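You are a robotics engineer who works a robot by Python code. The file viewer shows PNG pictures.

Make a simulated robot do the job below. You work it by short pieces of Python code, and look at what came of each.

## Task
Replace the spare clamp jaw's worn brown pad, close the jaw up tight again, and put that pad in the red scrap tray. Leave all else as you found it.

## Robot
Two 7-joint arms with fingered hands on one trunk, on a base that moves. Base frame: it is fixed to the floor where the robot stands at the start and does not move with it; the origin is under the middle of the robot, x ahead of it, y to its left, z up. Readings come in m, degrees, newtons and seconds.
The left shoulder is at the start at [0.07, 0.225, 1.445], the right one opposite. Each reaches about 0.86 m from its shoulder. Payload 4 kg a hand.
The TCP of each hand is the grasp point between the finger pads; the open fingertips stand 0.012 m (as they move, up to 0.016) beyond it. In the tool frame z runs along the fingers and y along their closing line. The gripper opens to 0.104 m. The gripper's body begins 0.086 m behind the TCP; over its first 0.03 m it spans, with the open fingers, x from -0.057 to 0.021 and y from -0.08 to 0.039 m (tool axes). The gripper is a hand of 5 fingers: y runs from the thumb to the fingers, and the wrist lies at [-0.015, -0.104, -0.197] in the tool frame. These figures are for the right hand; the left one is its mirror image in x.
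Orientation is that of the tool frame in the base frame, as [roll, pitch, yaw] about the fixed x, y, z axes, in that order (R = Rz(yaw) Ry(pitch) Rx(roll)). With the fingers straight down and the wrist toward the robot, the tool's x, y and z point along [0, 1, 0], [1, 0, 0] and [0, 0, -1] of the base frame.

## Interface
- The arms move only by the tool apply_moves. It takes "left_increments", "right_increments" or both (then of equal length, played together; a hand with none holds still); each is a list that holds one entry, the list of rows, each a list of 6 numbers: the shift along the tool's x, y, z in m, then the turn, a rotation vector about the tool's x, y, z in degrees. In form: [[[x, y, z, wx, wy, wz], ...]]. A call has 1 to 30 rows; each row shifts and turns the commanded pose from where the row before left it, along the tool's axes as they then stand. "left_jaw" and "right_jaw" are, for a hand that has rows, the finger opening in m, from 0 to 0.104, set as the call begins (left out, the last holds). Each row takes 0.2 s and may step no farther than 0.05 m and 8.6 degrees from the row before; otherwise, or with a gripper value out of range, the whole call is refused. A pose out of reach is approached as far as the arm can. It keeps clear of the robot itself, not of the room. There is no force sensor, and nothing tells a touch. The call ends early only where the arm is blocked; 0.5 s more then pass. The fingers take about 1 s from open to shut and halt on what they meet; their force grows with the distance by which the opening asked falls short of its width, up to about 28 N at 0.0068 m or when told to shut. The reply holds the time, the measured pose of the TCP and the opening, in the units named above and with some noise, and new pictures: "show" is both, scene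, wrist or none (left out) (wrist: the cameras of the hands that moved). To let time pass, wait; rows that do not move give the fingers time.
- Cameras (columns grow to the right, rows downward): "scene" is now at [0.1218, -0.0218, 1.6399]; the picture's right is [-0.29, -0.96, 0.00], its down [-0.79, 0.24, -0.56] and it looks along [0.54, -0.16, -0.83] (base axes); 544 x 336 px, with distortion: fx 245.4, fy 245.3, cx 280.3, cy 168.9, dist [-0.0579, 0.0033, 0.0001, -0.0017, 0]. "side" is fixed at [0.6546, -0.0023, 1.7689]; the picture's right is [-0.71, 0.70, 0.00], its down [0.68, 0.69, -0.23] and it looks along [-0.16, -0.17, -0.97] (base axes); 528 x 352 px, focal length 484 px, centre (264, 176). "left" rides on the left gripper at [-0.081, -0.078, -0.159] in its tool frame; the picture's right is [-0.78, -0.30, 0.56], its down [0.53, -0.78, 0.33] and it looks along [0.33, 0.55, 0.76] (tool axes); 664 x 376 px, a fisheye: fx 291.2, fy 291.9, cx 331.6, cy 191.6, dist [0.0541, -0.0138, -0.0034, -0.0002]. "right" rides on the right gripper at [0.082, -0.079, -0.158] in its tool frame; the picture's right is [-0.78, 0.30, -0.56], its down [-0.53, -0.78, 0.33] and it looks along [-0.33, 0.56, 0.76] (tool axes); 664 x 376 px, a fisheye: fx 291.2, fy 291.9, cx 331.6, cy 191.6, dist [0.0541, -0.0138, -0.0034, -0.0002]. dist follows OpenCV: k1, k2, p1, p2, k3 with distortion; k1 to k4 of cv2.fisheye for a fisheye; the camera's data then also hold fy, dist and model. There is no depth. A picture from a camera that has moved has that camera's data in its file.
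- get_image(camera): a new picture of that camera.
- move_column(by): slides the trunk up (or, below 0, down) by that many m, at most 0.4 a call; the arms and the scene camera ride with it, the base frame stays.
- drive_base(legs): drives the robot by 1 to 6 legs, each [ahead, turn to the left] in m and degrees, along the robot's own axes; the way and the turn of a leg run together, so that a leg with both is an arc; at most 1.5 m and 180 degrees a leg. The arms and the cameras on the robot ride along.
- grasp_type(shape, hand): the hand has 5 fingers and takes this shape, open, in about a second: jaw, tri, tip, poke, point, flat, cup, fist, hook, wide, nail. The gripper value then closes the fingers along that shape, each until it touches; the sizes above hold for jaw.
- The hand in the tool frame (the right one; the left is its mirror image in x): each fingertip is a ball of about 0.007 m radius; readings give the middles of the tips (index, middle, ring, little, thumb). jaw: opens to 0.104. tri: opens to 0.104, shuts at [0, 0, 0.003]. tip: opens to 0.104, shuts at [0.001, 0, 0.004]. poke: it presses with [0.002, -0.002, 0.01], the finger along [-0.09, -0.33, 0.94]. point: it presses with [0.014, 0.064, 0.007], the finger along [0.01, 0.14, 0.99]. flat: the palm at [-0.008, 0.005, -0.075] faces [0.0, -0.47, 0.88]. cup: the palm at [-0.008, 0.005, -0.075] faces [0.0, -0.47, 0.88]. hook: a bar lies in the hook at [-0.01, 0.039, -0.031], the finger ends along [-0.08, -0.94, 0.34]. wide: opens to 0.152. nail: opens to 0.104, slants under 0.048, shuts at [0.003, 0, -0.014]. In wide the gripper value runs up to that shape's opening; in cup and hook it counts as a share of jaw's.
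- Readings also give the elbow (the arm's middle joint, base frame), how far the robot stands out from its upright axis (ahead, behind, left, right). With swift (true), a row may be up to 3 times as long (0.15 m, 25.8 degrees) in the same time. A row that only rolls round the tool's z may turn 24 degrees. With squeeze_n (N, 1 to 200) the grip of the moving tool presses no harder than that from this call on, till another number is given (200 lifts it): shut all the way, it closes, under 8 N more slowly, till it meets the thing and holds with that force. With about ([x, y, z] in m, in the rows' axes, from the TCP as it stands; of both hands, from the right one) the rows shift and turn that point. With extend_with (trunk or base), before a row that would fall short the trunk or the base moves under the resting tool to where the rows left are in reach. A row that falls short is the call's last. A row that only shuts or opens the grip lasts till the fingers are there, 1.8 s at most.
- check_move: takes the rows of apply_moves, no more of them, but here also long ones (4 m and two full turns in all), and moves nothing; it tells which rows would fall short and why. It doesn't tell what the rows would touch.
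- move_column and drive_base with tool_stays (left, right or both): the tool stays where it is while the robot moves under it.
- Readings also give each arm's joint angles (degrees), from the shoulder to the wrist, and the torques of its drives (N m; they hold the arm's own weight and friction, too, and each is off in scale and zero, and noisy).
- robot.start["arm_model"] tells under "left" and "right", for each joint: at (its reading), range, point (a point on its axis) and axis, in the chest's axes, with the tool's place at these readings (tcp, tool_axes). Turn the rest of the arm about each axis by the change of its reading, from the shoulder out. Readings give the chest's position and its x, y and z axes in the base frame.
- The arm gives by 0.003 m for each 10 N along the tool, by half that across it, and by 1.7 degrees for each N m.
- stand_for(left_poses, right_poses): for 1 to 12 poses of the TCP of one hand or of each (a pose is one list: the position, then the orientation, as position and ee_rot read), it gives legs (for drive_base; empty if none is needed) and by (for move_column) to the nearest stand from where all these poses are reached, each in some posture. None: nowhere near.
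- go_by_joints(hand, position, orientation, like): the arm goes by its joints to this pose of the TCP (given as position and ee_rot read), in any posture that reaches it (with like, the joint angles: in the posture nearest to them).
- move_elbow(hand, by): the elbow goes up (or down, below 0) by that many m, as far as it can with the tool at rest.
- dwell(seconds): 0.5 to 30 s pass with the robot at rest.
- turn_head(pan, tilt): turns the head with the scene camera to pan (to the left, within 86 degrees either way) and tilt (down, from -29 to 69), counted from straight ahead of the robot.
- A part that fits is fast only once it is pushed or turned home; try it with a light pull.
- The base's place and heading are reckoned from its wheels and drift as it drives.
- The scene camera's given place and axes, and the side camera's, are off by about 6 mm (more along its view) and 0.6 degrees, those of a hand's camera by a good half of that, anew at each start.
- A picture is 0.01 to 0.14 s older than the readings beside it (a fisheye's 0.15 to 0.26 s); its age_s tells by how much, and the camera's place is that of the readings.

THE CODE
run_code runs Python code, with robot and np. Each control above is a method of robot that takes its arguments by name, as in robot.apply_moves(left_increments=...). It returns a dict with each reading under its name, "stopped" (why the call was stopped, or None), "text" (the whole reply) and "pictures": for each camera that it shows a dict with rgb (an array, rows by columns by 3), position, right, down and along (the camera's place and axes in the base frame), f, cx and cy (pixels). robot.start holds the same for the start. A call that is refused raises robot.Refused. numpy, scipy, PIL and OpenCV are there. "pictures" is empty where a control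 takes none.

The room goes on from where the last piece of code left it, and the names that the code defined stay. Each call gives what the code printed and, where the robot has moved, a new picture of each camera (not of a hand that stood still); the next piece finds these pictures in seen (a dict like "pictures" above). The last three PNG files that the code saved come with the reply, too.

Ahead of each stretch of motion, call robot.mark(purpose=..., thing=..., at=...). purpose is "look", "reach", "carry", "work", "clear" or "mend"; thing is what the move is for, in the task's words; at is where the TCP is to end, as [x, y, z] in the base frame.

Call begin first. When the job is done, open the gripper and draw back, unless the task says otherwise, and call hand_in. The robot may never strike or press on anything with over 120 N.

Request:
begin()

```text
The code runs in /workdir/runs/start0.
time_s: 0.0
left_position: [0.4841, 0.1653, 1.1298]
left_ee_rot: [-179.9, 0.1, 89.9]
left_gripper_width: 0.1037
left_shape: jaw
left_fingertips: [[-0.0063, 0.0582, 0.0032], [0.0112, 0.0585, 0.0035], [0.0277, 0.0605, 0.0004], [0.0432, 0.0568, -0.0188], [-0.0003, -0.0582, 0.002]]
left_joint angles: [24.3, 33.4, -35.5, 124.4, 18.1, -93.2, 45.4]
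left_joint torques: [9.8, 2.84, 4.27, 4.53, -0.65, 0.36, -0.04]
left_elbow: [0.2028, 0.3945, 1.1956]
right_position: [0.4198, -0.2882, 1.0738]
right_ee_rot: [-180.0, 0.0, 90.1]
right_gripper_width: 0.1036
right_shape: jaw
right_fingertips: [[0.0065, 0.0578, 0.0024], [-0.0109, 0.0598, 0.0036], [-0.0286, 0.0589, -0.0003], [-0.0423, 0.0571, -0.0189], [0.0002, -0.0593, 0.0018]]
right_joint angles: [-10.2, 36.0, -2.3, 129.6, 22.3, -76.9, 24.2]
right_joint torques: [5.1, 6.89, 3.82, 6.06, -0.34, 0.73, 0.02]
right_elbow: [0.0425, -0.4215, 1.1806]
trunk travel left (down, up): [-0.94, 0.0]
robot x, y, heading: [-0.0001, -0.0009, 0.1]
stands out: [0.56, 0.27, 0.474, 0.494]
chest position: [-0.0002, 0.0007, 1.4448]
chest axes: [[1.0, 0.0, -0.0001], [0.0, 1.0, 0.0], [0.0001, 0.0, 1.0]]
head pan, tilt: [-16.9, 55.6]
at 0 s; pictures: scene, right, left, side
```

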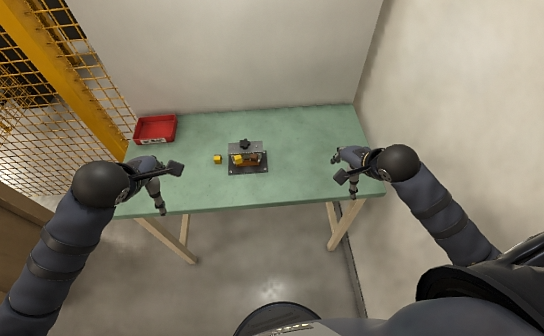

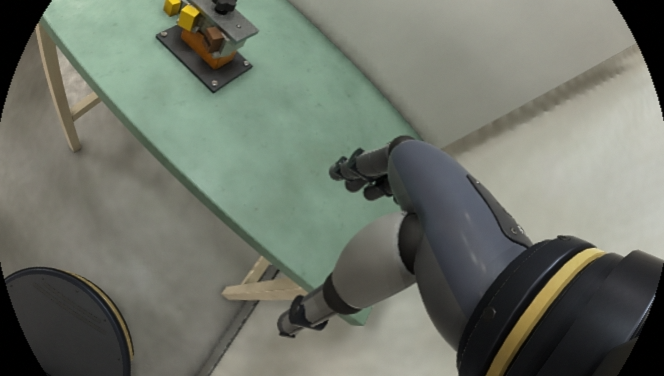

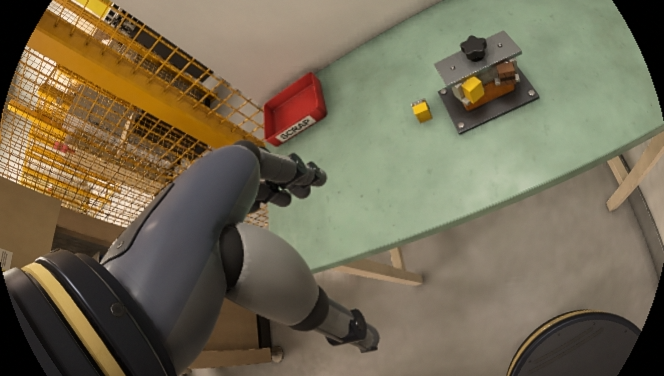

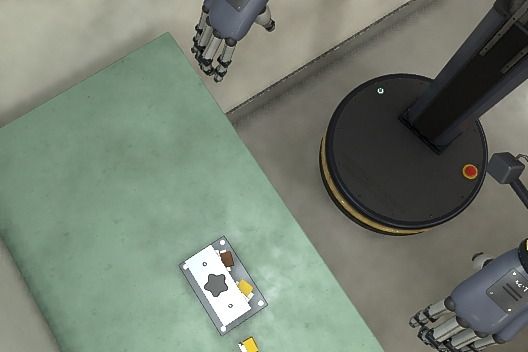

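```python
import numpy as np, cv2
from PIL import Image
print(robot.start.keys())
P=robot.start['pictures']
for k,v in P.items():
    print(k,{a:(b if a!='rgb' else b.shape) for a,b in v.items()})
def crop(pic,box,s,name):
    im=Image.fromarray(pic['rgb']).crop(box)
    im=im.resize((im.width*s,im.height*s),Image.BICUBIC); im.save(name)
crop(P['side'],(165,222,285,352),8,'a.png')
crop(P['left'],(400,15,550,145),7,'b.png')
crop(P['right'],(145,0,275,100),8,'c.png')
print(robot.start['arm_model'])
```

```text
dict_keys(['stopped', 'text', 'time_s', 'left_position', 'left_ee_rot', 'left_gripper_width', 'left_shape', 'left_fingertips', 'left_joint angles', 'left_joint torques', 'left_elbow', 'right_position', 'right_ee_rot', 'right_gripper_width', 'right_shape', 'right_fingertips', 'right_joint angles', 'right_joint torques', 'right_elbow', 'trunk travel left (down, up)', 'robot x, y, heading', 'stands out', 'chest position', 'chest axes', 'head pan, tilt', 'pictures', 'arm_model'])
scene {'position': array([ 0.1218, -0.0218,  1.6399]), 'right': array([-0.2909, -0.9567,  0.    ]), 'down': array([-0.7897,  0.2401, -0.5646]), 'along': array([ 0.5401, -0.1643, -0.8254]), 'f': 245.4, 'cx': 280.3, 'cy': 168.9, 'fy': 245.3, 'dist': array([-0.0579,  0.0033,  0.0001, -0.0017,  0.    ]), 'model': 'radial', 'age_s': 0.026, 'rgb': (336, 544, 3)}
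right {'position': array([ 0.342 , -0.2056,  1.2324]), 'right': array([ 0.2975, -0.7763,  0.5559]), 'down': array([-0.7765, -0.5354, -0.3322]), 'along': array([ 0.5555, -0.3328, -0.762 ]), 'f': 291.2, 'cx': 331.6, 'cy': 191.6, 'fy': 291.9, 'dist': array([ 0.0541, -0.0138, -0.0034, -0.0002]), 'model': 'fisheye', 'age_s': 0.179, 'rgb': (376, 664, 3)}
left {'position': array([0.4051, 0.0849, 1.2876]), 'right': array([-0.2979, -0.7755, -0.5566]), 'down': array([-0.7771,  0.5357, -0.3305]), 'along': array([ 0.5544,  0.334 , -0.7623]), 'f': 291.2, 'cx': 331.6, 'cy': 191.6, 'fy': 291.9, 'dist': array([ 0.0541, -0.0138, -0.0034, -0.0002]), 'model': 'fisheye', 'age_s': 0.245, 'rgb': (376, 664, 3)}
side {'position': array([ 0.6546, -0.0023,  1.7689]), 'right': array([-0.7131,  0.701 ,  0.    ]), 'down': array([ 0.6816,  0.6934, -0.2336]), 'along': array([-0.1637, -0.1666, -0.9723]), 'f': 483.6, 'cx': 264.0, 'cy': 176.0, 'age_s': 0.017, 'rgb': (352, 528, 3)}
{'left': {'at': [24.3, 33.45, -35.47, 124.44, 18.12, -93.23, 45.44], 'range': [[-66.0, 170.0], [-23.0, 147.0], [-147.0, 147.0], [2.0, 144.0], [-164.0, 164.0], [-115.0, 115.0], [-172.0, 172.0]], 'point': [[0.0698, 0.155, 0.0001], [0.0698, 0.225, 0.0001], [0.1038, 0.2796, -0.0752], [0.2007, 0.3972, -0.25], [0.2684, 0.3303, -0.2158], [0.3794, 0.1805, -0.1175], [0.4125, 0.1805, -0.1614]], 'axis': [[0.0, -1.0, 0.0], [0.9113, 0.0, 0.4117], [-0.3435, -0.5512, 0.7604], [-0.3439, -0.6796, -0.648], [-0.5264, 0.711, -0.4663], [-0.5687, -0.7021, -0.4285], [-0.6014, -0.0005, 0.799]], 'slides': [False, False, False, False, False, False, False], 'tcp': [0.4837, 0.1655, -0.3148], 'tool_axes': [[-0.0007, 1.0, 0.0], [1.0, 0.0007, -0.0005], [-0.0005, 0.0, -1.0]]}, 'right': {'at': [-10.22, 35.96, -2.27, 129.55, 22.31, -76.88, 24.18], 'range': [[-66.0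, 170.0], [-23.0, 147.0], [-147.0, 147.0], [2.0, 144.0], [-164.0, 164.0], [-115.0, 115.0], [-172.0, 172.0]], 'point': [[0.0698, -0.155, 0.0001], [0.0698, -0.225, 0.0001], [0.0556, -0.2831, -0.0788], [0.0421, -0.4181, -0.2668], [0.1363, -0.3872, -0.2466], [0.3147, -0.3032, -0.1722], [0.3478, -0.3032, -0.2161]], 'axis': [[0.0, -1.0, 0.0], [-0.9842, 0.0, 0.1772], [-0.1434, -0.5873, -0.7966], [0.143, -0.8088, 0.5705], [0.8464, 0.3987, 0.353], [0.3271, -0.9123, 0.2463], [0.6015, 0.0, -0.7989]], 'slides': [False, False, False, False, False, False, False], 'tcp': [0.4191, -0.2882, -0.3695], 'tool_axes': [[0.0002, 1.0, 0.0001], [1.0, -0.0002, -0.0004], [-0.0004, 0.0001, -1.0]]}}
at 0 s; pictures: a.png, b.png, c.png
```

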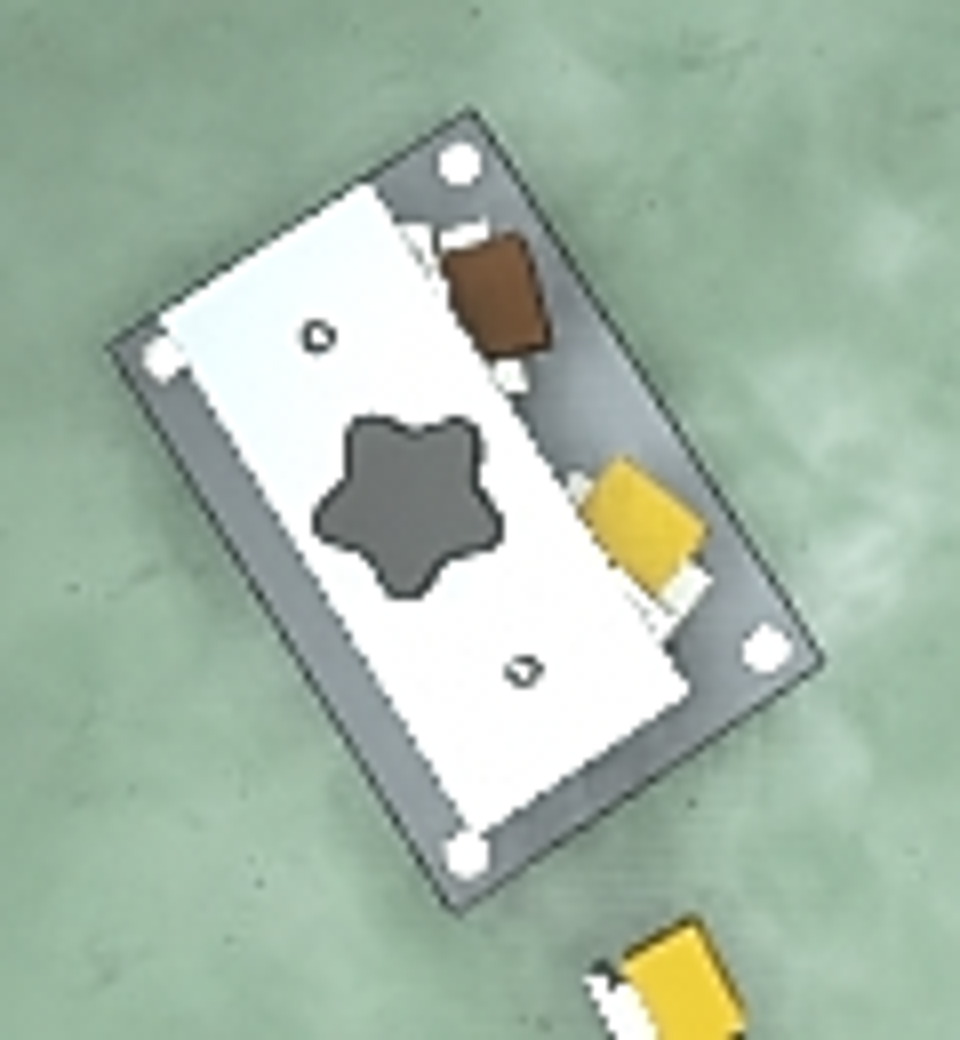

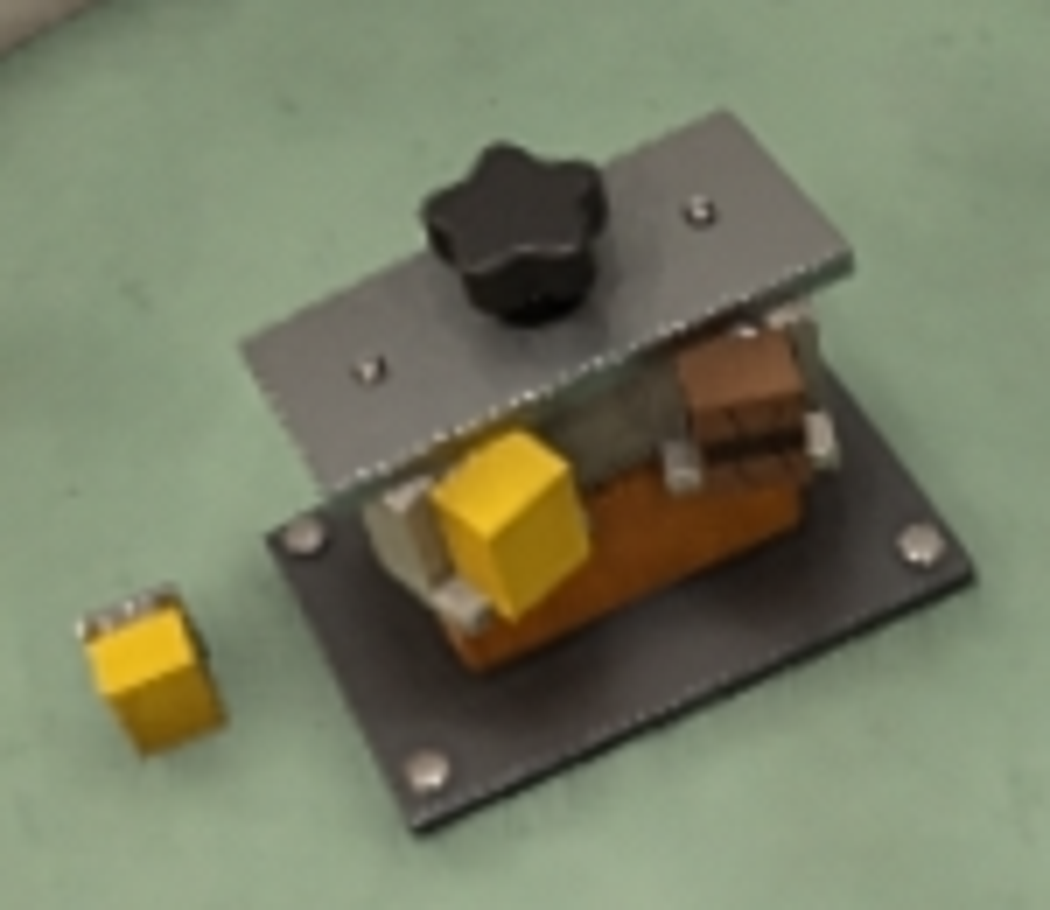

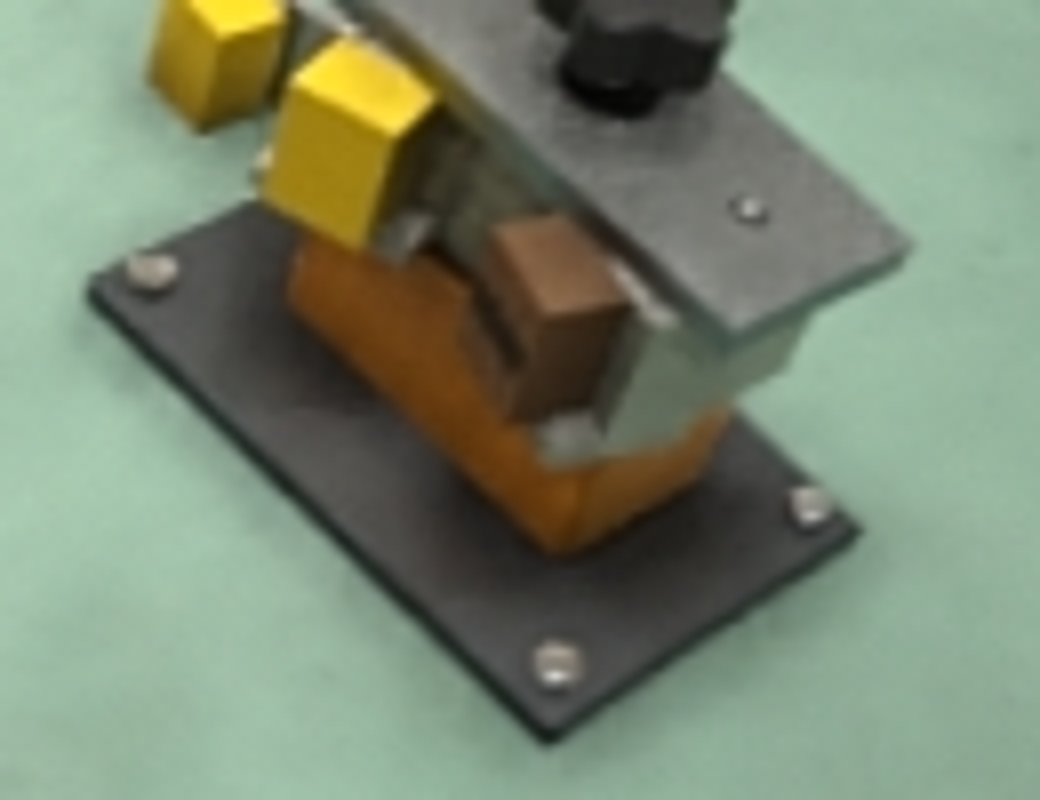

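```python
from scipy.spatial.transform import Rotation as Rot
from scipy.optimize import least_squares
def Rc(p): return np.array([p['right'],p['down'],p['along']])
def proj(p,X):
    X=np.atleast_2d(np.array(X,float)); c=(X-p['position'])@Rc(p).T
    fy=p.get('fy',p['f']); m=p.get('model')
    x=c[:,0]/c[:,2]; y=c[:,1]/c[:,2]
    if m=='fisheye':
        r=np.hypot(c[:,0],c[:,1]); th=np.arctan2(r,c[:,2]); k=p['dist']
        td=th*(1+k[0]*th**2+k[1]*th**4+k[2]*th**6+k[3]*th**8)
        x=c[:,0]/np.maximum(r,1e-12)*td; y=c[:,1]/np.maximum(r,1e-12)*td
    elif m=='radial':
        k1,k2,p1,p2,k3=p['dist']; r2=x*x+y*y; d=1+k1*r2+k2*r2**2+k3*r2**3
        x,y=x*d+2*p1*x*y+p2*(r2+2*x*x), y*d+p1*(r2+2*y*y)+2*p2*x*y
    return np.c_[p['f']*x+p['cx'],fy*y+p['cy']]
def ray(p,uv):
    K=np.array([[p['f'],0,p['cx']],[0,p.get('fy',p['f']),p['cy']],[0,0,1]],float)
    u=np.array(uv,float).reshape(1,1,2); m=p.get('model')
    if m=='fisheye': n=cv2.fisheye.undistortPoints(u,K,np.array(p['dist']))
    elif m=='radial': n=cv2.undistortPoints(u,K,np.array(p['dist']))
    else: n=cv2.undistortPoints(u,K,None)
    d=np.r_[n.ravel(),1]@Rc(p); return d/np.linalg.norm(d)
def onz(p,uv,z):
    d=ray(p,uv); return p['position']+d*(z-p['position'][2])/d[2]
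def tri(obs):
    A=np.zeros((3,3));b=np.zeros(3)
    for p,uv in obs:
        d=ray(p,uv);M=np.eye(3)-np.outer(d,d);A+=M;b+=M@p['position']
    X=np.linalg.solve(A,b)
    return X,[np.round(proj(p,X)[0]-uv,1) for p,uv in obs]
def avg(cam,n=8):
    ims=[];
    for i in range(n):
        r=robot.get_image(camera=cam); p=r['pictures'][cam]; ims.append(p['rgb'].astype(float))
    p=dict(p); p['rgb']=np.clip(np.mean(ims,0),0,255).astype(np.uint8); return p
def uc(box,s): return lambda x,y:(box[0]+(x+.5)/s-.5,box[1]+(y+.5)/s-.5)
S=uc((165,222),8);L=uc((400,15),7);R_=uc((145,0),8)
feat={
'screw FR':[(P['side'],S(459,163)),(P['left'],L(920,545)),(P['right'],R_(558,665))],
'screw FL':[(P['side'],S(765,649)),(P['left'],L(427,770)),(P['right'],R_(152,272))],
'screw BL':[(P['side'],S(466,855)),(P['left'],L(303,536))],
'screw BR':[(P['side'],S(163,357)),(P['right'],R_(811,505))],
'pinR':[(P['side'],S(318,337)),(P['left'],L(700,210)),(P['right'],R_(749,207))],
'pinL':[(P['side'],S(523,671)),(P['left'],L(368,369))],
'plateFR':[(P['side'],S(370,184)),(P['left'],L(853,250)),(P['right'],R_(733,334))],
'plateBR':[(P['side'],S(160,316)),(P['left'],L(724,108)),(P['right'],R_(915,241))],
'plateFL':[(P['side'],S(690,688)),(P['left'],L(328,490))],
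'plateBL':[(P['side'],S(476,832)),(P['left'],L(240,345))],
'knob':[(P['side'],S(410,502)),(P['left'],L(514,207))],
'brownFR':[(P['side'],S(522,233)),(P['left'],L(803,388)),(P['right'],R_(542,316))],
'brownFL':[(P['side'],S(551,346)),(P['left'],L(695,412)),(P['right'],R_(492,229))],
'yelFR':[(P['side'],S(624,455)),(P['left'],L(570,465)),(P['right'],R_(388,137))],
'yelFL':[(P['side'],S(709,527)),(P['left'],L(488,538)),(P['right'],R_(293,85))],
'spareFR':[(P['side'],S(695,917)),(P['left'],L(196,662)),(P['right'],R_(220,38))],
'baseFR':[(P['side'],S(470,108)),(P['left'],L(975,570)),(P['right'],R_(549,735))],
'baseFL':[(P['side'],S(825,660)),(P['left'],L(415,825)),(P['right'],R_(88,285))],
}
for k,o in feat.items():
    X,e=tri(o);print(k,X.round(4),e)
A={c:avg(c) for c in ['scene','side','left','right']}
crop(A['scene'],(195,125,285,185),11,'a.png')
crop(A['left'],(400,15,550,145),7,'b.png')
crop(A['side'],(165,222,285,352),8,'c.png')
```

```text
screw FR [ 0.6449 -0.1161  0.876 ] [array([2.4, 1. ]), array([-0.4, -1.4]), array([1.8, 1.5])]
screw FL [0.6705 0.01   0.8752] [array([2.3, 0.9]), array([ 0.2, -1.3]), array([1.3, 1.1])]
screw BL [ 0.7515 -0.0068  0.8689] [array([0.6, 1.2]), array([ 1.2, -0.4])]
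screw BR [ 0.7231 -0.1312  0.8778] [array([2.3, 1.1]), array([2.6, 0.7])]
pinR [ 0.6908 -0.1002  0.9584] [array([2.5, 0.8]), array([-0.5, -0.5]), array([2.6, 1.2])]
pinL [ 0.7096 -0.0245  0.9528] [array([0.4, 1.1]), array([ 1.1, -0.4])]
plateFR [ 0.6616 -0.1164  0.9564] [array([2.3, 0.5]), array([-0.8, -0.5]), array([2.5, 1.2])]
plateBR [ 0.7116 -0.1259  0.9577] [array([2.5, 1.1]), array([-0.3, -0.7]), array([2.4, 1.3])]
plateFL [0.6874 0.0014 0.954 ] [array([0.4, 0.9]), array([ 1. , -0.4])]
plateBL [ 0.738  -0.0084  0.9521] [array([0.5, 1.1]), array([ 1.1, -0.4])]
knob [ 0.7013 -0.0641  0.9773] [array([0.2, 0.6]), array([ 0.6, -0.2])]
brownFR [ 0.646  -0.0878  0.9489] [array([2.2, 0.5]), array([-0.6, -0.6]), array([2.3, 1.1])]
brownFL [ 0.6576 -0.0675  0.9478] [array([2. , 0.1]), array([-1. , -0.7]), array([1.9, 1.2])]
yelFR [ 0.6625 -0.0399  0.9488] [array([2.2, 0.6]), array([-0.2, -0.4]), array([2.2, 0.8])]
yelFL [ 0.6606 -0.0174  0.9474] [array([1.8, 0.7]), array([ 0. , -0.8]), array([1.4, 0.9])]
spareFR [0.72   0.0392 0.8939] [array([2.4, 1.1]), array([ 0.4, -1.1]), array([1.3, 0.9])]
baseFR [ 0.6341 -0.1238  0.8709] [array([2.6, 1.1]), array([-0.4, -1.2]), array([2.3, 1.5])]
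baseFL [0.6627 0.0203 0.8703] [array([1.9, 0.6]), array([-0. , -0.9]), array([1.2, 0.8])]
at 0 s; pictures: a.png, b.png, c.png
```

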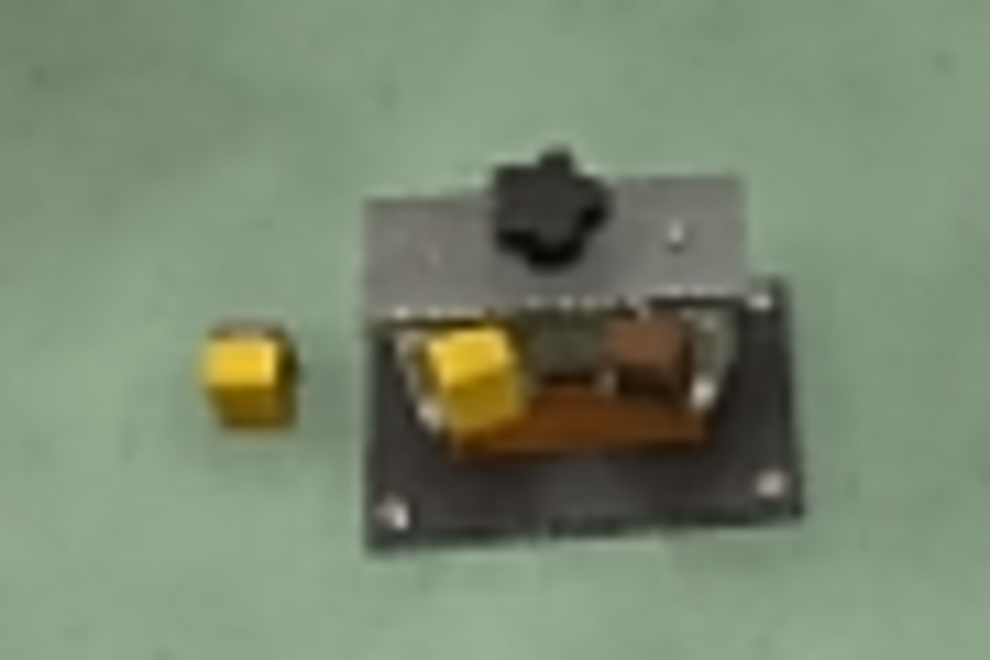

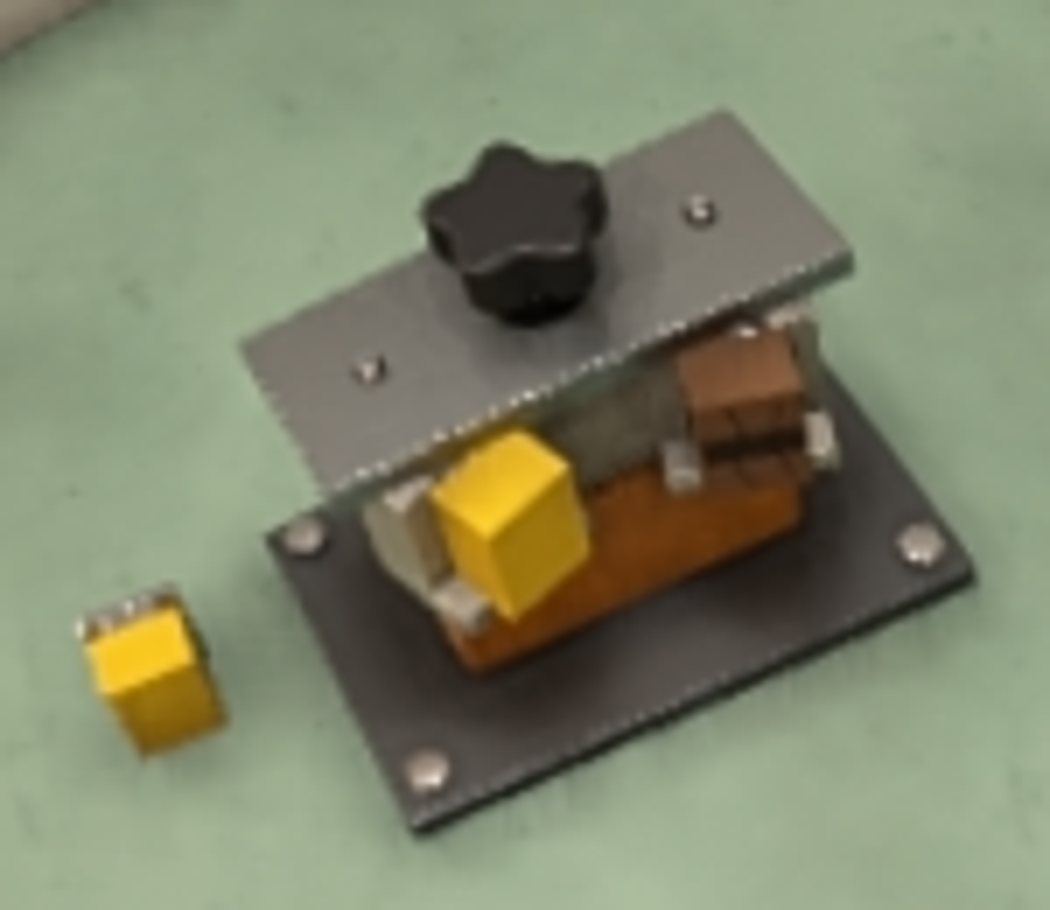

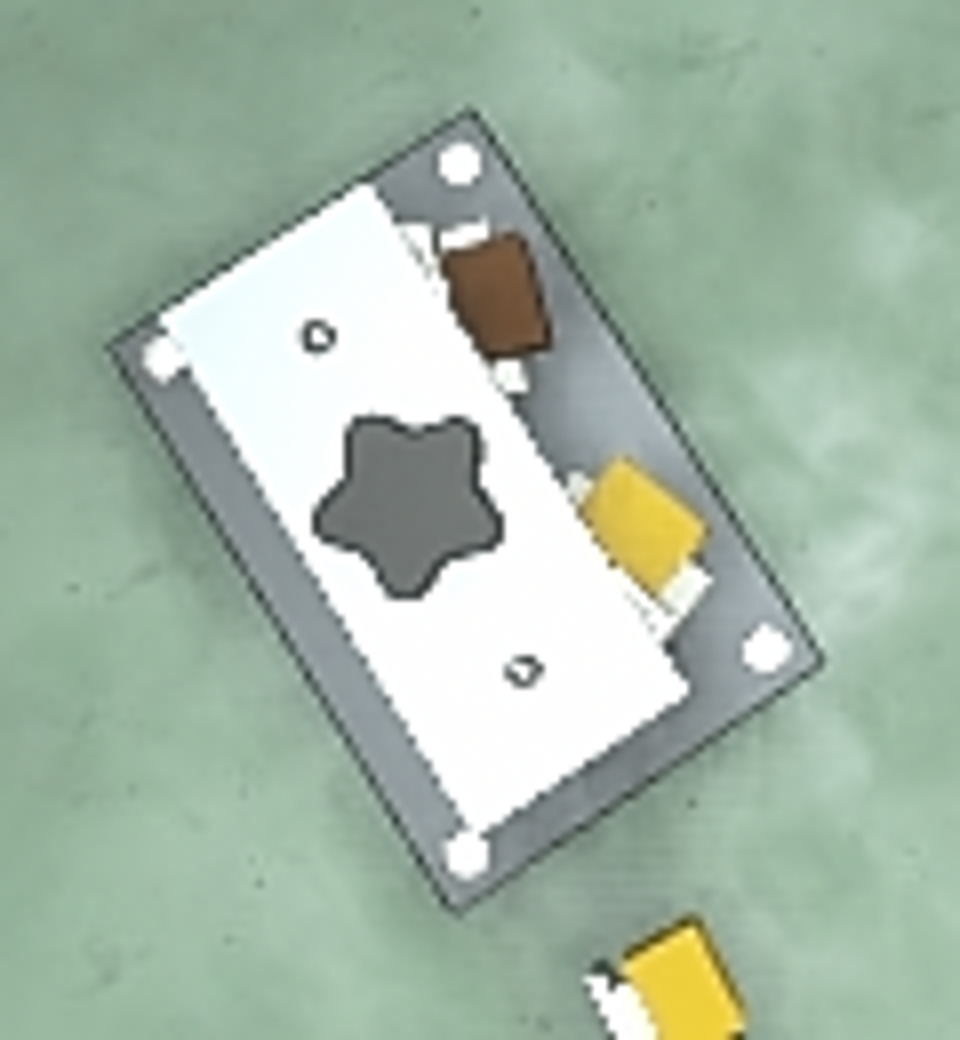

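```python
crop(A['scene'],(90,80,410,280),4,'a.png')
crop(A['left'],(240,50,360,170),8,'b.png')
crop(A['right'],(145,0,275,100),8,'c.png')
zt=0.863
for n,uv in dict(FR=(385,195),BR=(352,103),FL=(113,219),BL=(135,117),trayFL=(134,140),trayFR=(171,138),trayBR=(176,115),trayBL=(139,117)).items():
    print(n,onz(A['scene'],uv,zt if n[0]!='t' else zt+0.03).round(3))
for uv in [(167,32),(384,351),(0,128),(0,235),(62,351)]: print(onz(A['side'],uv,zt).round(3))
for uv in [(193,263),(331,250),(280,302)]: print(onz(A['scene'],uv,0).round(3))
```

```text
FR [ 0.41  -0.506  0.863]
BR [ 0.895 -0.614  0.863]
FL [0.597 0.436 0.863]
BL [1.101 0.378 0.863]
trayFL [0.922 0.361 0.893]
trayFR [0.887 0.212 0.893]
trayBR [1.019 0.185 0.893]
trayBL [1.058 0.345 0.893]
[ 0.43  -0.518  0.863]
[0.574 0.219 0.863]
[ 0.805 -0.592  0.863]
[ 0.934 -0.423  0.863]
[ 0.981 -0.181  0.863]
[0.651 0.408 0.   ]
[ 0.471 -0.481 -0.   ]
[ 0.272 -0.067  0.   ]
at 0 s; pictures: a.png, b.png, c.png
```

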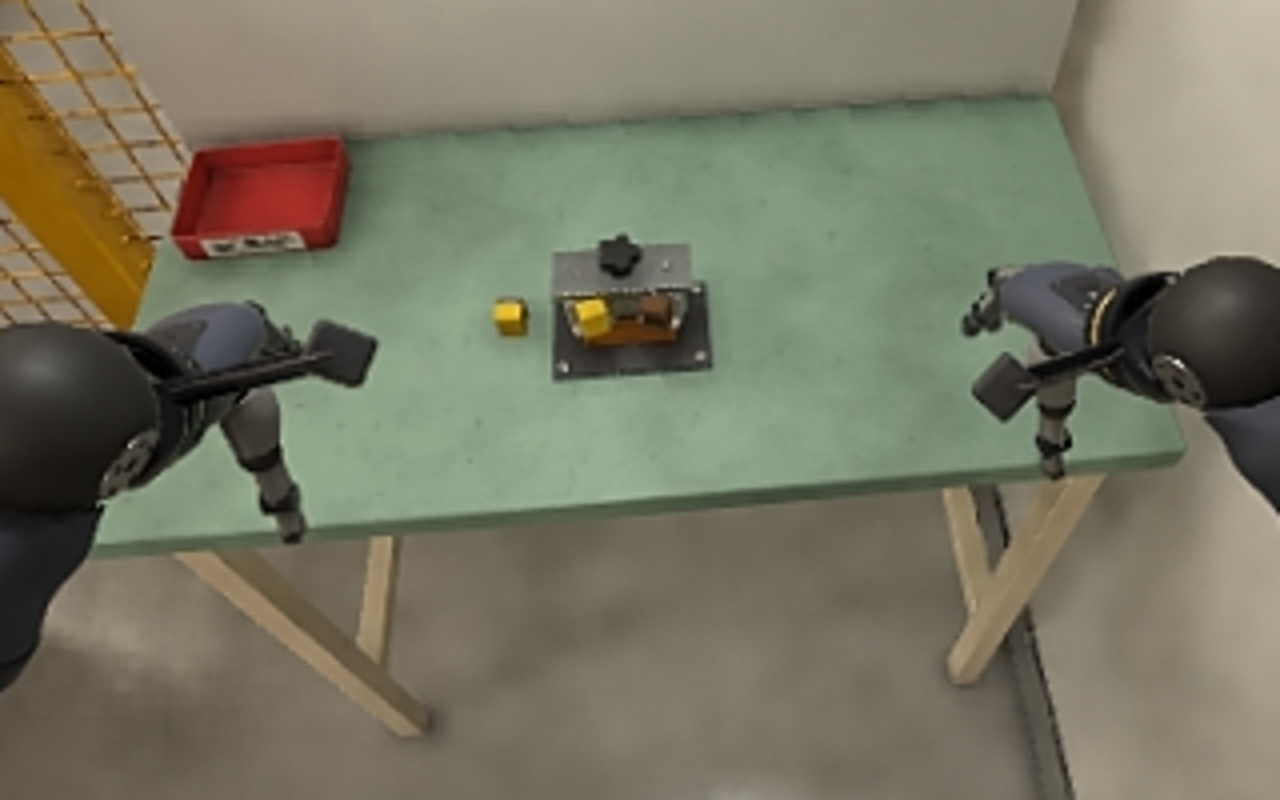

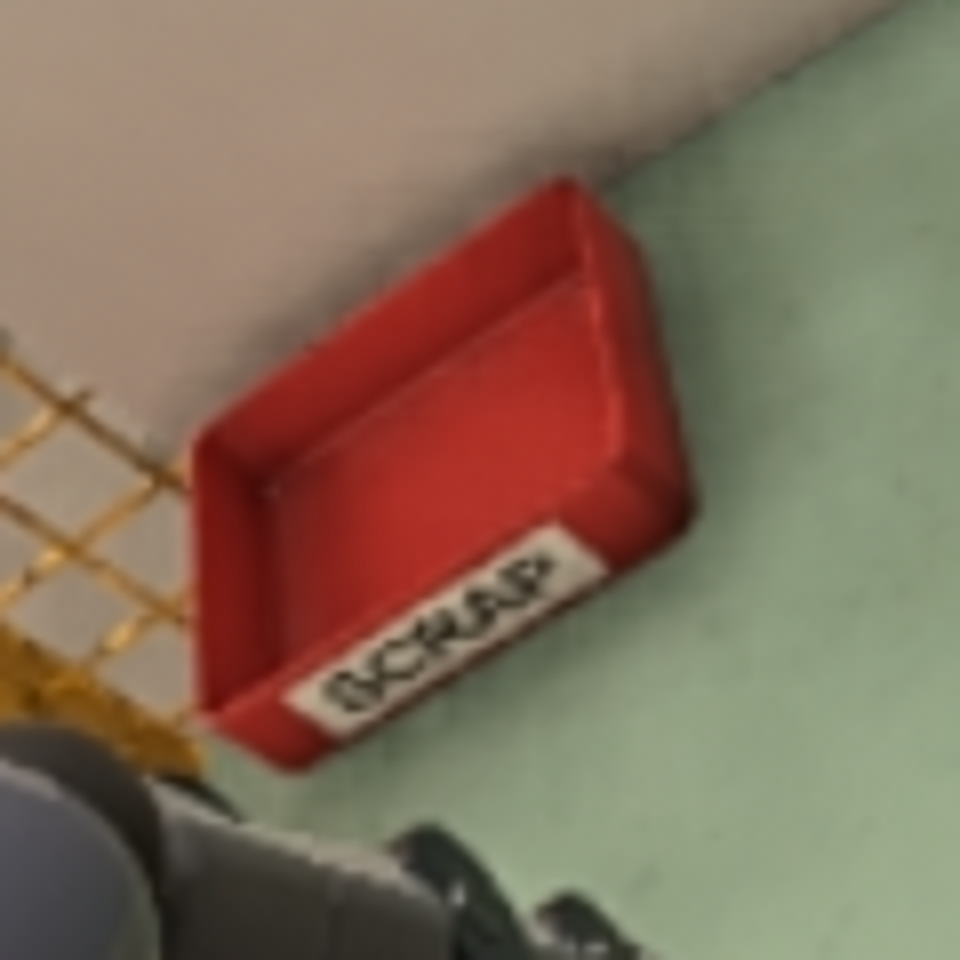

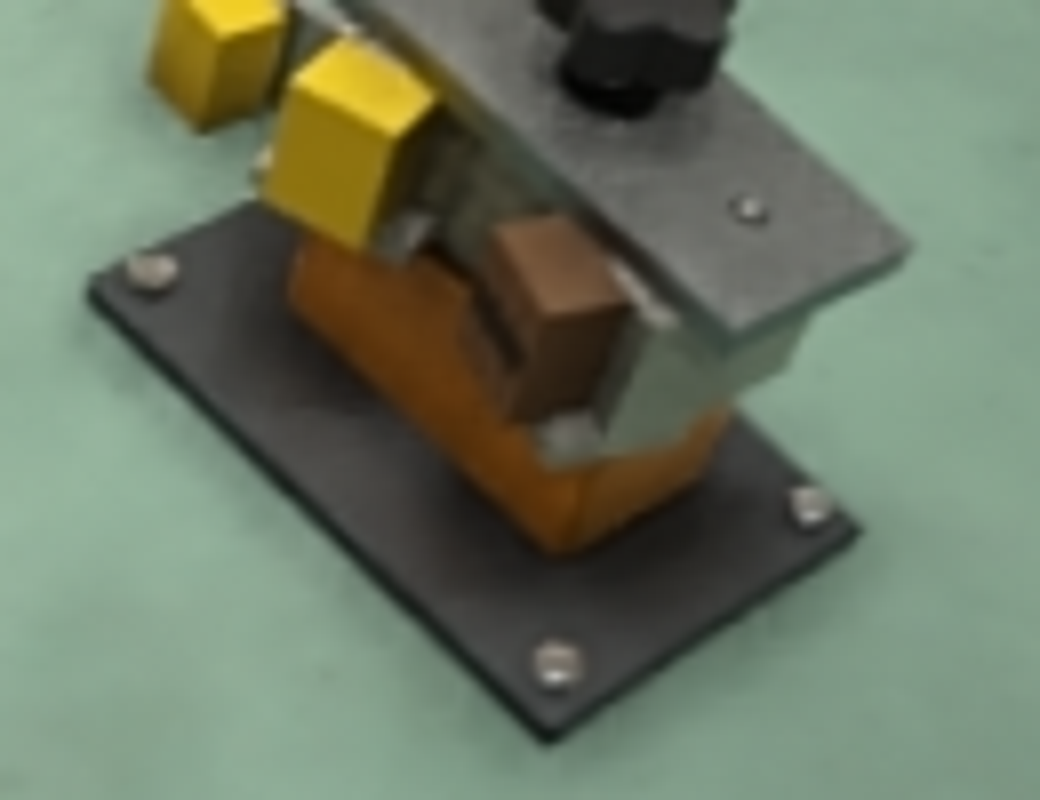

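```python
for uv in [(228,122),(415,2)]: print('baseboard side',onz(A['side'],uv,0).round(3))
for uv in [(343,250),(362,315)]: print('baseboard scene',onz(A['scene'],uv,0).round(3))
AM=robot.start['arm_model']
def fk(h,q):
    m=AM[h]; R=np.eye(3); t=np.zeros(3); pts=[]
    for i in range(7):
        a=np.array(m['axis'][i]);a=a/np.linalg.norm(a); p=np.array(m['point'][i])
        pts.append(R@p+t)
        Ri=Rot.from_rotvec(a*np.radians(q[i]-m['at'][i])).as_matrix()
        t=R@(p-Ri@p)+t; R=R@Ri
    return R@np.array(m['tcp'])+t, R@np.array(m['tool_axes']).T, np.array(pts)
def Rdown(psi,tilt=0):
    # psi: heading of the tool's y (thumb->fingers); tilt: fingers lean forward
    R=Rot.from_euler('xyz',[180,0,90+psi],degrees=True).as_matrix()
    return R@Rot.from_rotvec([-np.radians(tilt),0,0]).as_matrix()
def ik(h,p,R,stand,q0=None):
    x,y,hd,dz=stand; Rb=Rot.from_euler('z',hd,degrees=True).as_matrix()
    pl=Rb.T@(np.array(p)-[x,y,1.4448+dz]); Rl=Rb.T@R
    rg=np.array(AM[h]['range']); q0=np.array(AM[h]['at'] if q0 is None else q0,float)
    def f(q):
        a,b,_=fk(h,q); return np.r_[(a-pl)*1000,Rot.from_matrix(b@Rl.T).as_rotvec()*300,(q-q0)*0.003]
    s=least_squares(f,np.clip(q0,rg[:,0]+5.1,rg[:,1]-5.1),bounds=(rg[:,0]+5,rg[:,1]-5))
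    e=np.linalg.norm(s.fun[:6]); pts=fk(h,s.x)[2]@Rb.T+[x,y,1.4448+dz]
    return s.x,e,pts
print(Rdown(0,20).round(2))
for stand in [(0.18,-0.018,-11,-0.05),(0.2,0,0,-0.05)]:
    print(stand); q=None
    for psi in list(range(0,181,30)):
        q,e,pts=ik('right',[0.70,-0.063,0.972],Rdown(psi),stand,q);print(psi,q.round(),round(e,1),pts[3].round(2))
    q=None
    for psi in list(range(0,-121,-30)):
        q,e,pts=ik('right',[0.70,-0.063,0.972],Rdown(psi),stand,q);print(psi,q.round(),round(e,1),pts[3].round(2))
```

```text
baseboard side [ 0.306 -0.556  0.   ]
baseboard side [-0.603 -0.395  0.   ]
baseboard scene [ 0.447 -0.558  0.   ]
baseboard scene [ 0.06  -0.506  0.   ]
[[ 0.    0.94  0.34]
 [ 1.   -0.   -0.  ]
 [ 0.    0.34 -0.94]]
(0.18, -0.018, -11, -0.05)
0 [ 19.  -7. -38.  89. -11. -76.  29.] 0.0 [ 0.33 -0.22  1.09]
30 [ 24.   1. -39.  89.  17. -69.   0.] 0.0 [ 0.35 -0.28  1.1 ]
60 [ 31.   4. -39.  80.  42. -71. -34.] 0.0 [ 0.39 -0.3   1.12]
90 [ 40.   0. -39.  64.  58. -81. -67.] 0.0 [ 0.43 -0.28  1.15]
120 [ 51.  -7. -42.  42.  64. -93. -99.] 0.0 [ 0.47 -0.25  1.2 ]
150 [  68.  -18.  -90.   11.  106.  -95. -133.] 8.5 [ 0.51 -0.19  1.28]
180 [  68.  -18.  -90.   20.   93. -102. -152.] 27.8 [ 0.51 -0.19  1.28]
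0 [ 19.  -7. -38.  89. -11. -76.  29.] 0.0 [ 0.33 -0.22  1.09]
-30 [ 19. -16. -38.  82. -32. -86.  56.] 0.0 [ 0.34 -0.17  1.1 ]
-60 [  30.  -18.  -46.   67.  -27. -103.   91.] 0.0 [ 0.39 -0.17  1.13]
-90 [  57.  -17.  -81.   45.   31. -110.  140.] 0.0 [ 0.48 -0.19  1.23]
-120 [  64.  -18.  -90.   37.   60. -109.  166.] 22.1 [ 0.5  -0.19  1.26]
(0.2, 0, 0, -0.05)
0 [ 11.   5. -31. 105. -10. -80.  32.] 0.0 [ 0.35 -0.24  1.07]
30 [ 15.  15. -32. 104.  18. -72.   7.] 0.0 [ 0.37 -0.3   1.09]
60 [ 22.  20. -33.  97.  45. -71. -26.] 0.0 [ 0.4  -0.33  1.11]
90 [ 31.  18. -35.  84.  63. -81. -59.] 0.0 [ 0.45 -0.32  1.13]
120 [ 40.  14. -40.  69.  71. -94. -87.] 0.0 [ 0.49 -0.29  1.16]
150 [  49.    8.  -48.   55.   72. -106. -114.] 0.0 [ 0.53 -0.25  1.19]
180 [  59.    3.  -67.   45.   77. -110. -139.] 0.0 [ 0.56 -0.22  1.23]
0 [ 11.   5. -31. 105. -10. -80.  32.] 0.0 [ 0.35 -0.24  1.07]
-30 [ 11.  -6. -31.  98. -31. -91.  56.] 0.0 [ 0.35 -0.18  1.08]
-60 [  16.  -16.  -28.   86.  -44. -103.   79.] 0.0 [ 0.37 -0.13  1.1 ]
-90 [  22.  -18.  -23.   73.  -43. -110.  105.] 33.3 [ 0.4  -0.12  1.11]
-120 [  66.   -6.  -93.   40.   68. -110.  167.] 31.5 [ 0.57 -0.17  1.26]
at 0 s; pictures: none, as the robot has not moved
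```

```python
crop(A['scene'],(0,0,220,336),4,'a.png')
crop(A['left'],(0,0,340,376),3,'b.png')
crop(A['side'],(264,0,528,352),3,'c.png')
```

```text
at 0 s; pictures: a.png, b.png, c.png
```

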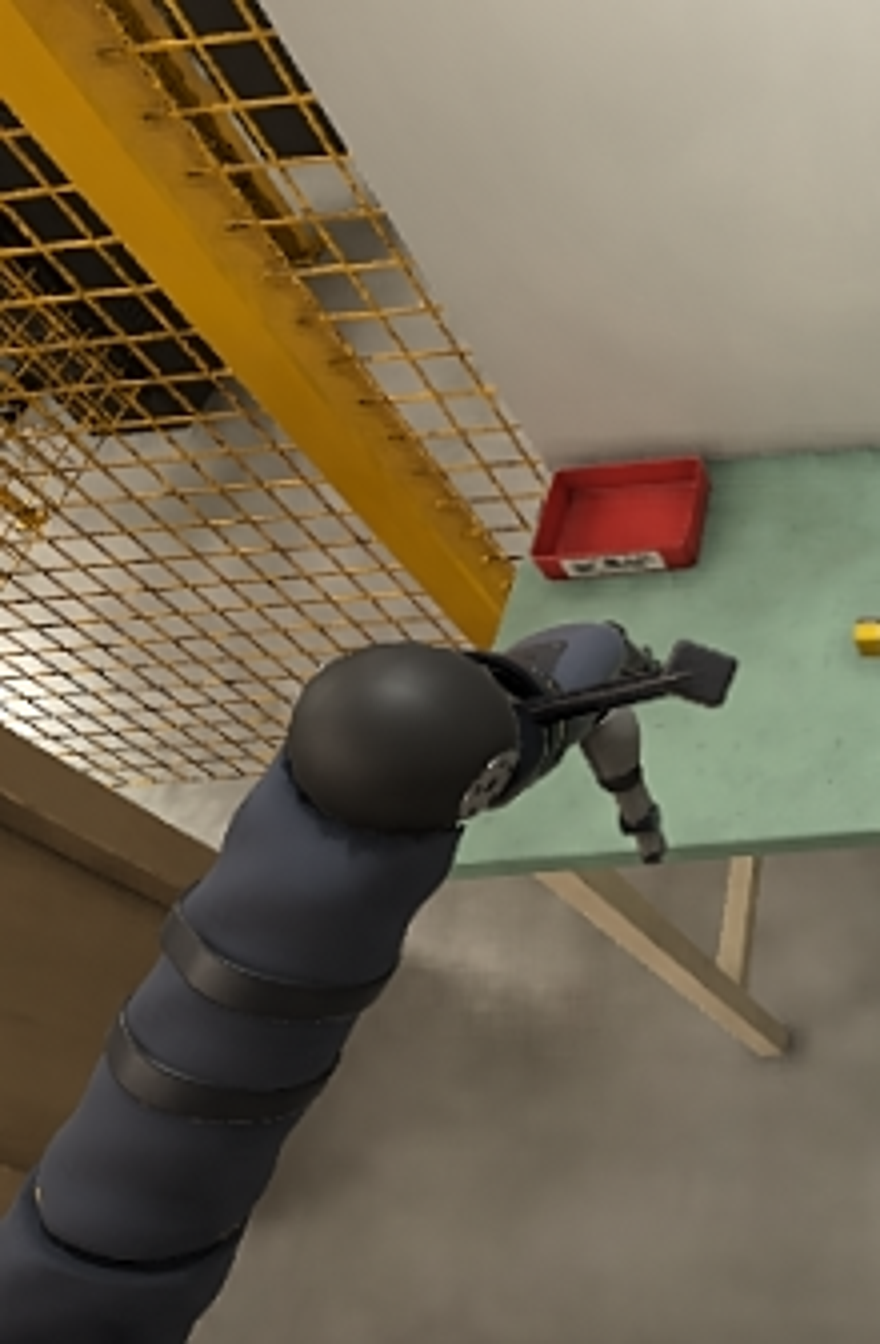

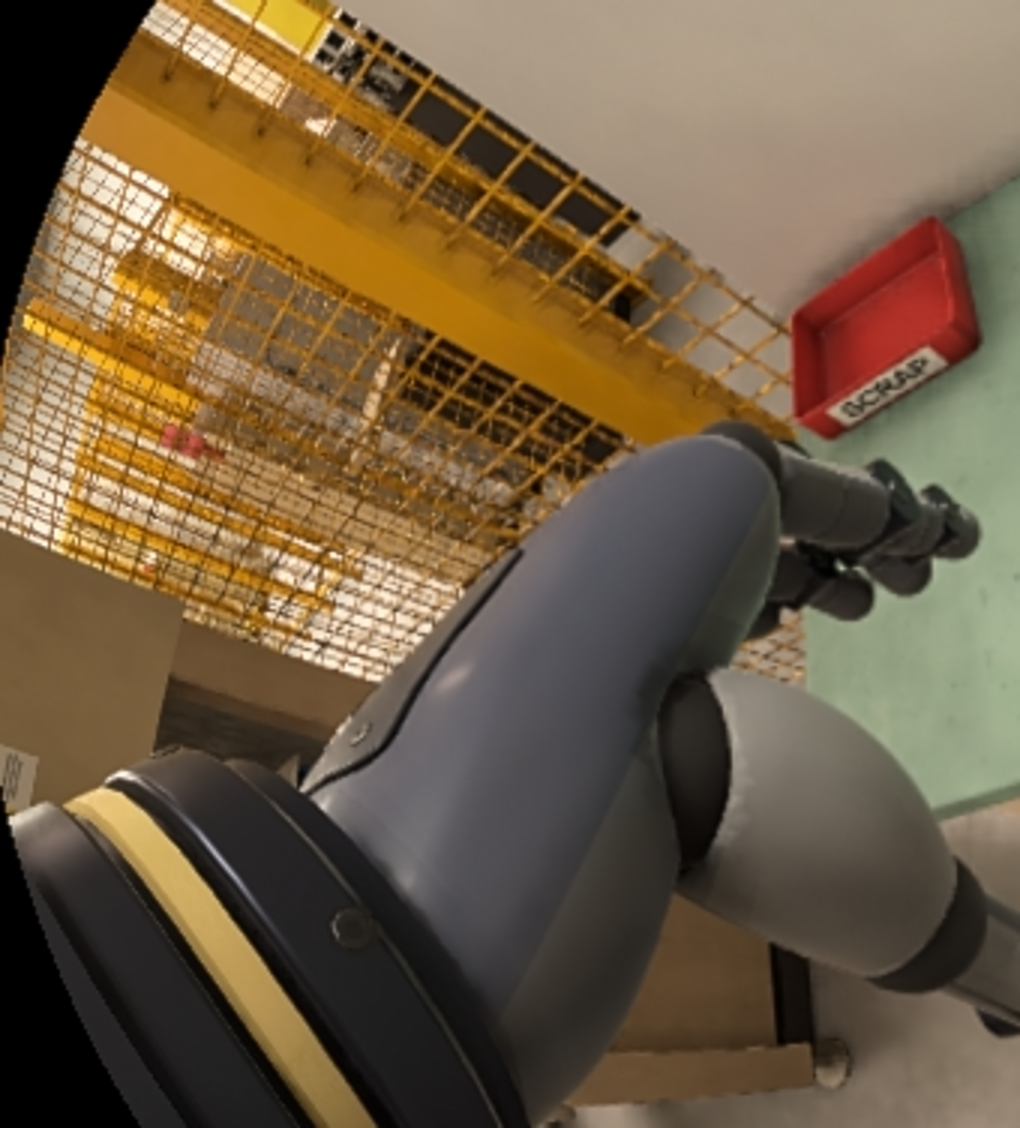

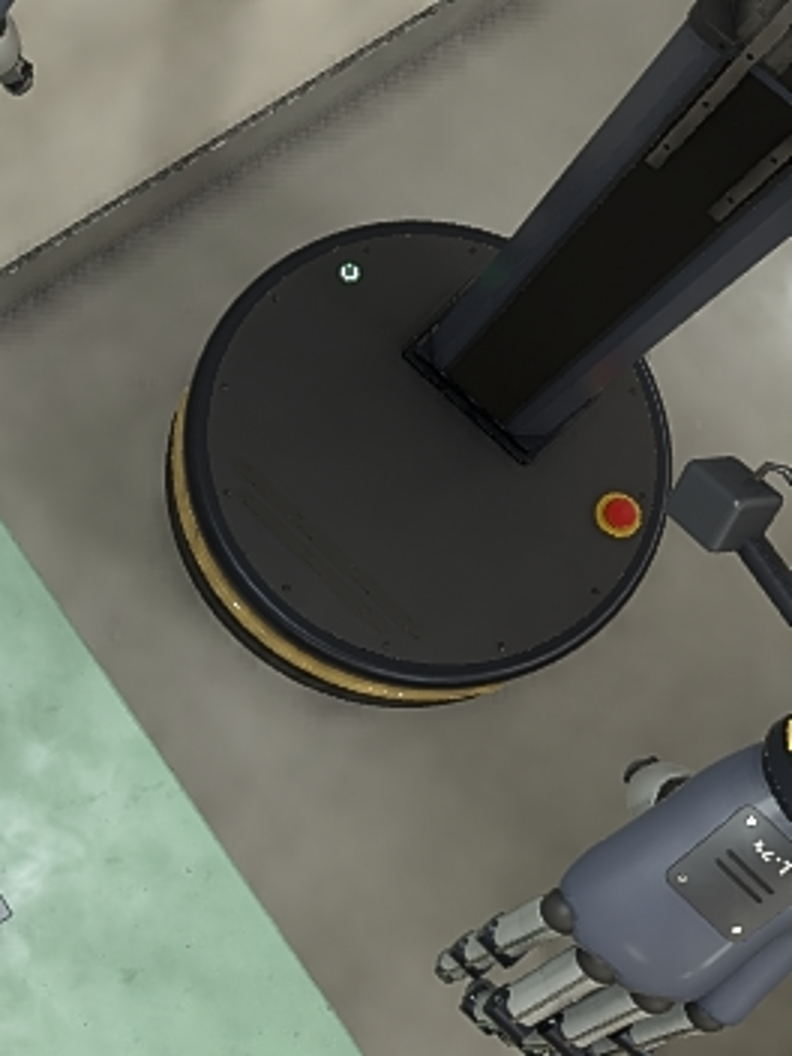

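```python
print('caster',onz(A['left'],(277,354),0.04).round(3), onz(A['left'],(186,373),0.04).round(3))
for z in (0.7,0.9,1.1): print(z,onz(A['scene'],(0,181),z).round(2),onz(A['scene'],(54,212),z).round(2), onz(A['left'],(61,206),z).round(2),onz(A['left'],(125,226),z).round(2),onz(A['left'],(61,200),z).round(2),onz(A['left'],(0,178),z).round(2))
stand=(0.2,0,0,-0.0)
for stand in [(0.2,0,0,0),(0.2,0,0,-0.06),(0.22,0,0,-0.1)]:
    print(stand)
    for n,h,p,R in [('plate','left',[0.70,-0.063,0.955],Rdown(-11.5)),('plateup','left',[0.72,0.12,1.05],Rdown(-11.5)),('brown','right',[0.657,-0.082,0.94],Rdown(60)),('spare','right',[0.73,0.05,0.885],Rdown(78)),('tray','left',[0.96,0.275,0.89],Rdown(-11,25)),('trayR','right',[0.96,0.24,0.89],Rdown(30,30)),('k-60','right',[0.70,-0.063,0.972],Rdown(-60)),('k120','right',[0.70,-0.063,0.972],Rdown(120)),('k60','left',[0.70,-0.063,0.972],Rdown(30)),('k120','left',[0.70,-0.063,0.972],Rdown(-120))]:
        q,e,pts=ik(h,p,R,stand);print(n,q.round(),round(e,1),pts[3].round(2))
```

```text
caster [0.605 1.297 0.04 ] [0.67  2.352 0.04 ]
0.7 [1.06 1.11 0.7 ] [0.81 0.79 0.7 ] [6.64 9.66 0.7 ] [1.6 1.9 0.7] [ 7.55 10.67  0.7 ] [-1.61 -2.95  0.7 ]
0.9 [0.86 0.87 0.9 ] [0.66 0.62 0.9 ] [4.52 6.4  0.9 ] [1.19 1.28 0.9 ] [5.12 7.06 0.9 ] [-0.92 -1.92  0.9 ]
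1.1 [0.66 0.63 1.1 ] [0.51 0.45 1.1 ] [2.4  3.14 1.1 ] [0.79 0.66 1.1 ] [2.69 3.46 1.1 ] [-0.24 -0.88  1.1 ]
(0.2, 0, 0, 0)
plate [ 26.   3. -58.  82.  -4. -68.  49.] 0.0 [0.42 0.23 1.15]
plateup [ 25.  29. -42. 108.  17. -75.  36.] 0.0 [0.41 0.37 1.18]
brown [ 11.  20. -31.  94.  43. -61. -35.] 0.0 [ 0.34 -0.33  1.14]
spare [ 30.  -7. -26.  46.  42. -58. -68.] 0.0 [ 0.45 -0.17  1.17]
tray [ 51.  11. -85.   7.  33.  16.  45.] 32.3 [0.52 0.27 1.24]
trayR [ 51. -18. -90.  17. -60. -13. 131.] 138.4 [ 0.51 -0.1   1.25]
k-60 [  17.  -11.  -33.   79.  -37. -100.   88.] 0.0 [ 0.38 -0.15  1.14]
k120 [ 34.   5. -26.  61.  55. -97. -98.] 0.0 [ 0.47 -0.24  1.18]
k60 [ 28.  -9. -58.  72. -18. -92.  86.] 0.0 [0.43 0.16 1.16]
k120 [ 42.  -7. -37.  47.  57. -86. -92.] 0.0 [0.5  0.17 1.21]
(0.2, 0, 0, -0.06)
plate [ 29.   4. -57.  91.  -1. -78.  48.] 0.0 [0.44 0.23 1.1 ]
plateup [ 29.  28. -40. 114.  21. -84.  36.] 0.0 [0.43 0.37 1.13]
brown [ 13.  22. -29. 103.  43. -70. -28.] 0.0 [ 0.36 -0.34  1.09]
spare [ 30.  -3. -30.  61.  42. -66. -57.] 0.0 [ 0.45 -0.2   1.11]
tray [ 53.  17. -72.  17.   3.  11.  64.] 0.0 [0.53 0.3  1.19]
trayR [ 55. -18. -90.  19. -45. -12. 117.] 107.9 [ 0.52 -0.1   1.21]
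k-60 [  19.  -11.  -33.   88.  -38. -108.   82.] 0.0 [ 0.39 -0.15  1.09]
k120 [  36.    7.  -26.   70.   59. -103.  -90.] 0.0 [ 0.48 -0.26  1.13]
k60 [  31.   -8.  -57.   81.  -16. -101.   82.] 0.0 [0.45 0.16 1.11]
k120 [ 43.  -4. -39.  59.  60. -92. -83.] 0.0 [0.51 0.19 1.16]
(0.22, 0, 0, -0.1)
plate [ 29.   5. -58.  99.   0. -86.  48.] 0.0 [0.46 0.24 1.06]
plateup [ 31.  29. -38. 121.  24. -92.  37.] 0.0 [0.46 0.37 1.1 ]
brown [ 13.  24. -29. 112.  43. -75. -23.] 0.0 [ 0.37 -0.35  1.05]
spare [ 28.   0. -34.  74.  42. -72. -48.] 0.0 [ 0.46 -0.22  1.06]
tray [ 47.  31. -65.  48.  29.  -6.  35.] 0.0 [0.51 0.38 1.15]
trayR [ 57. -18. -90.  23. -31. -14. 104.] 76.1 [ 0.55 -0.1   1.18]
k-60 [  14.  -17.  -28.   96.  -49. -110.   72.] 0.0 [ 0.38 -0.12  1.05]
k120 [  35.    9.  -27.   81.   63. -107.  -82.] 0.0 [ 0.49 -0.27  1.09]
k60 [  31.   -8.  -58.   89.  -16. -109.   80.] 0.0 [0.47 0.16 1.07]
k120 [ 43.  -1. -41.  70.  63. -96. -74.] 0.0 [0.52 0.21 1.11]
at 0 s; pictures: none, as the robot has not moved
```

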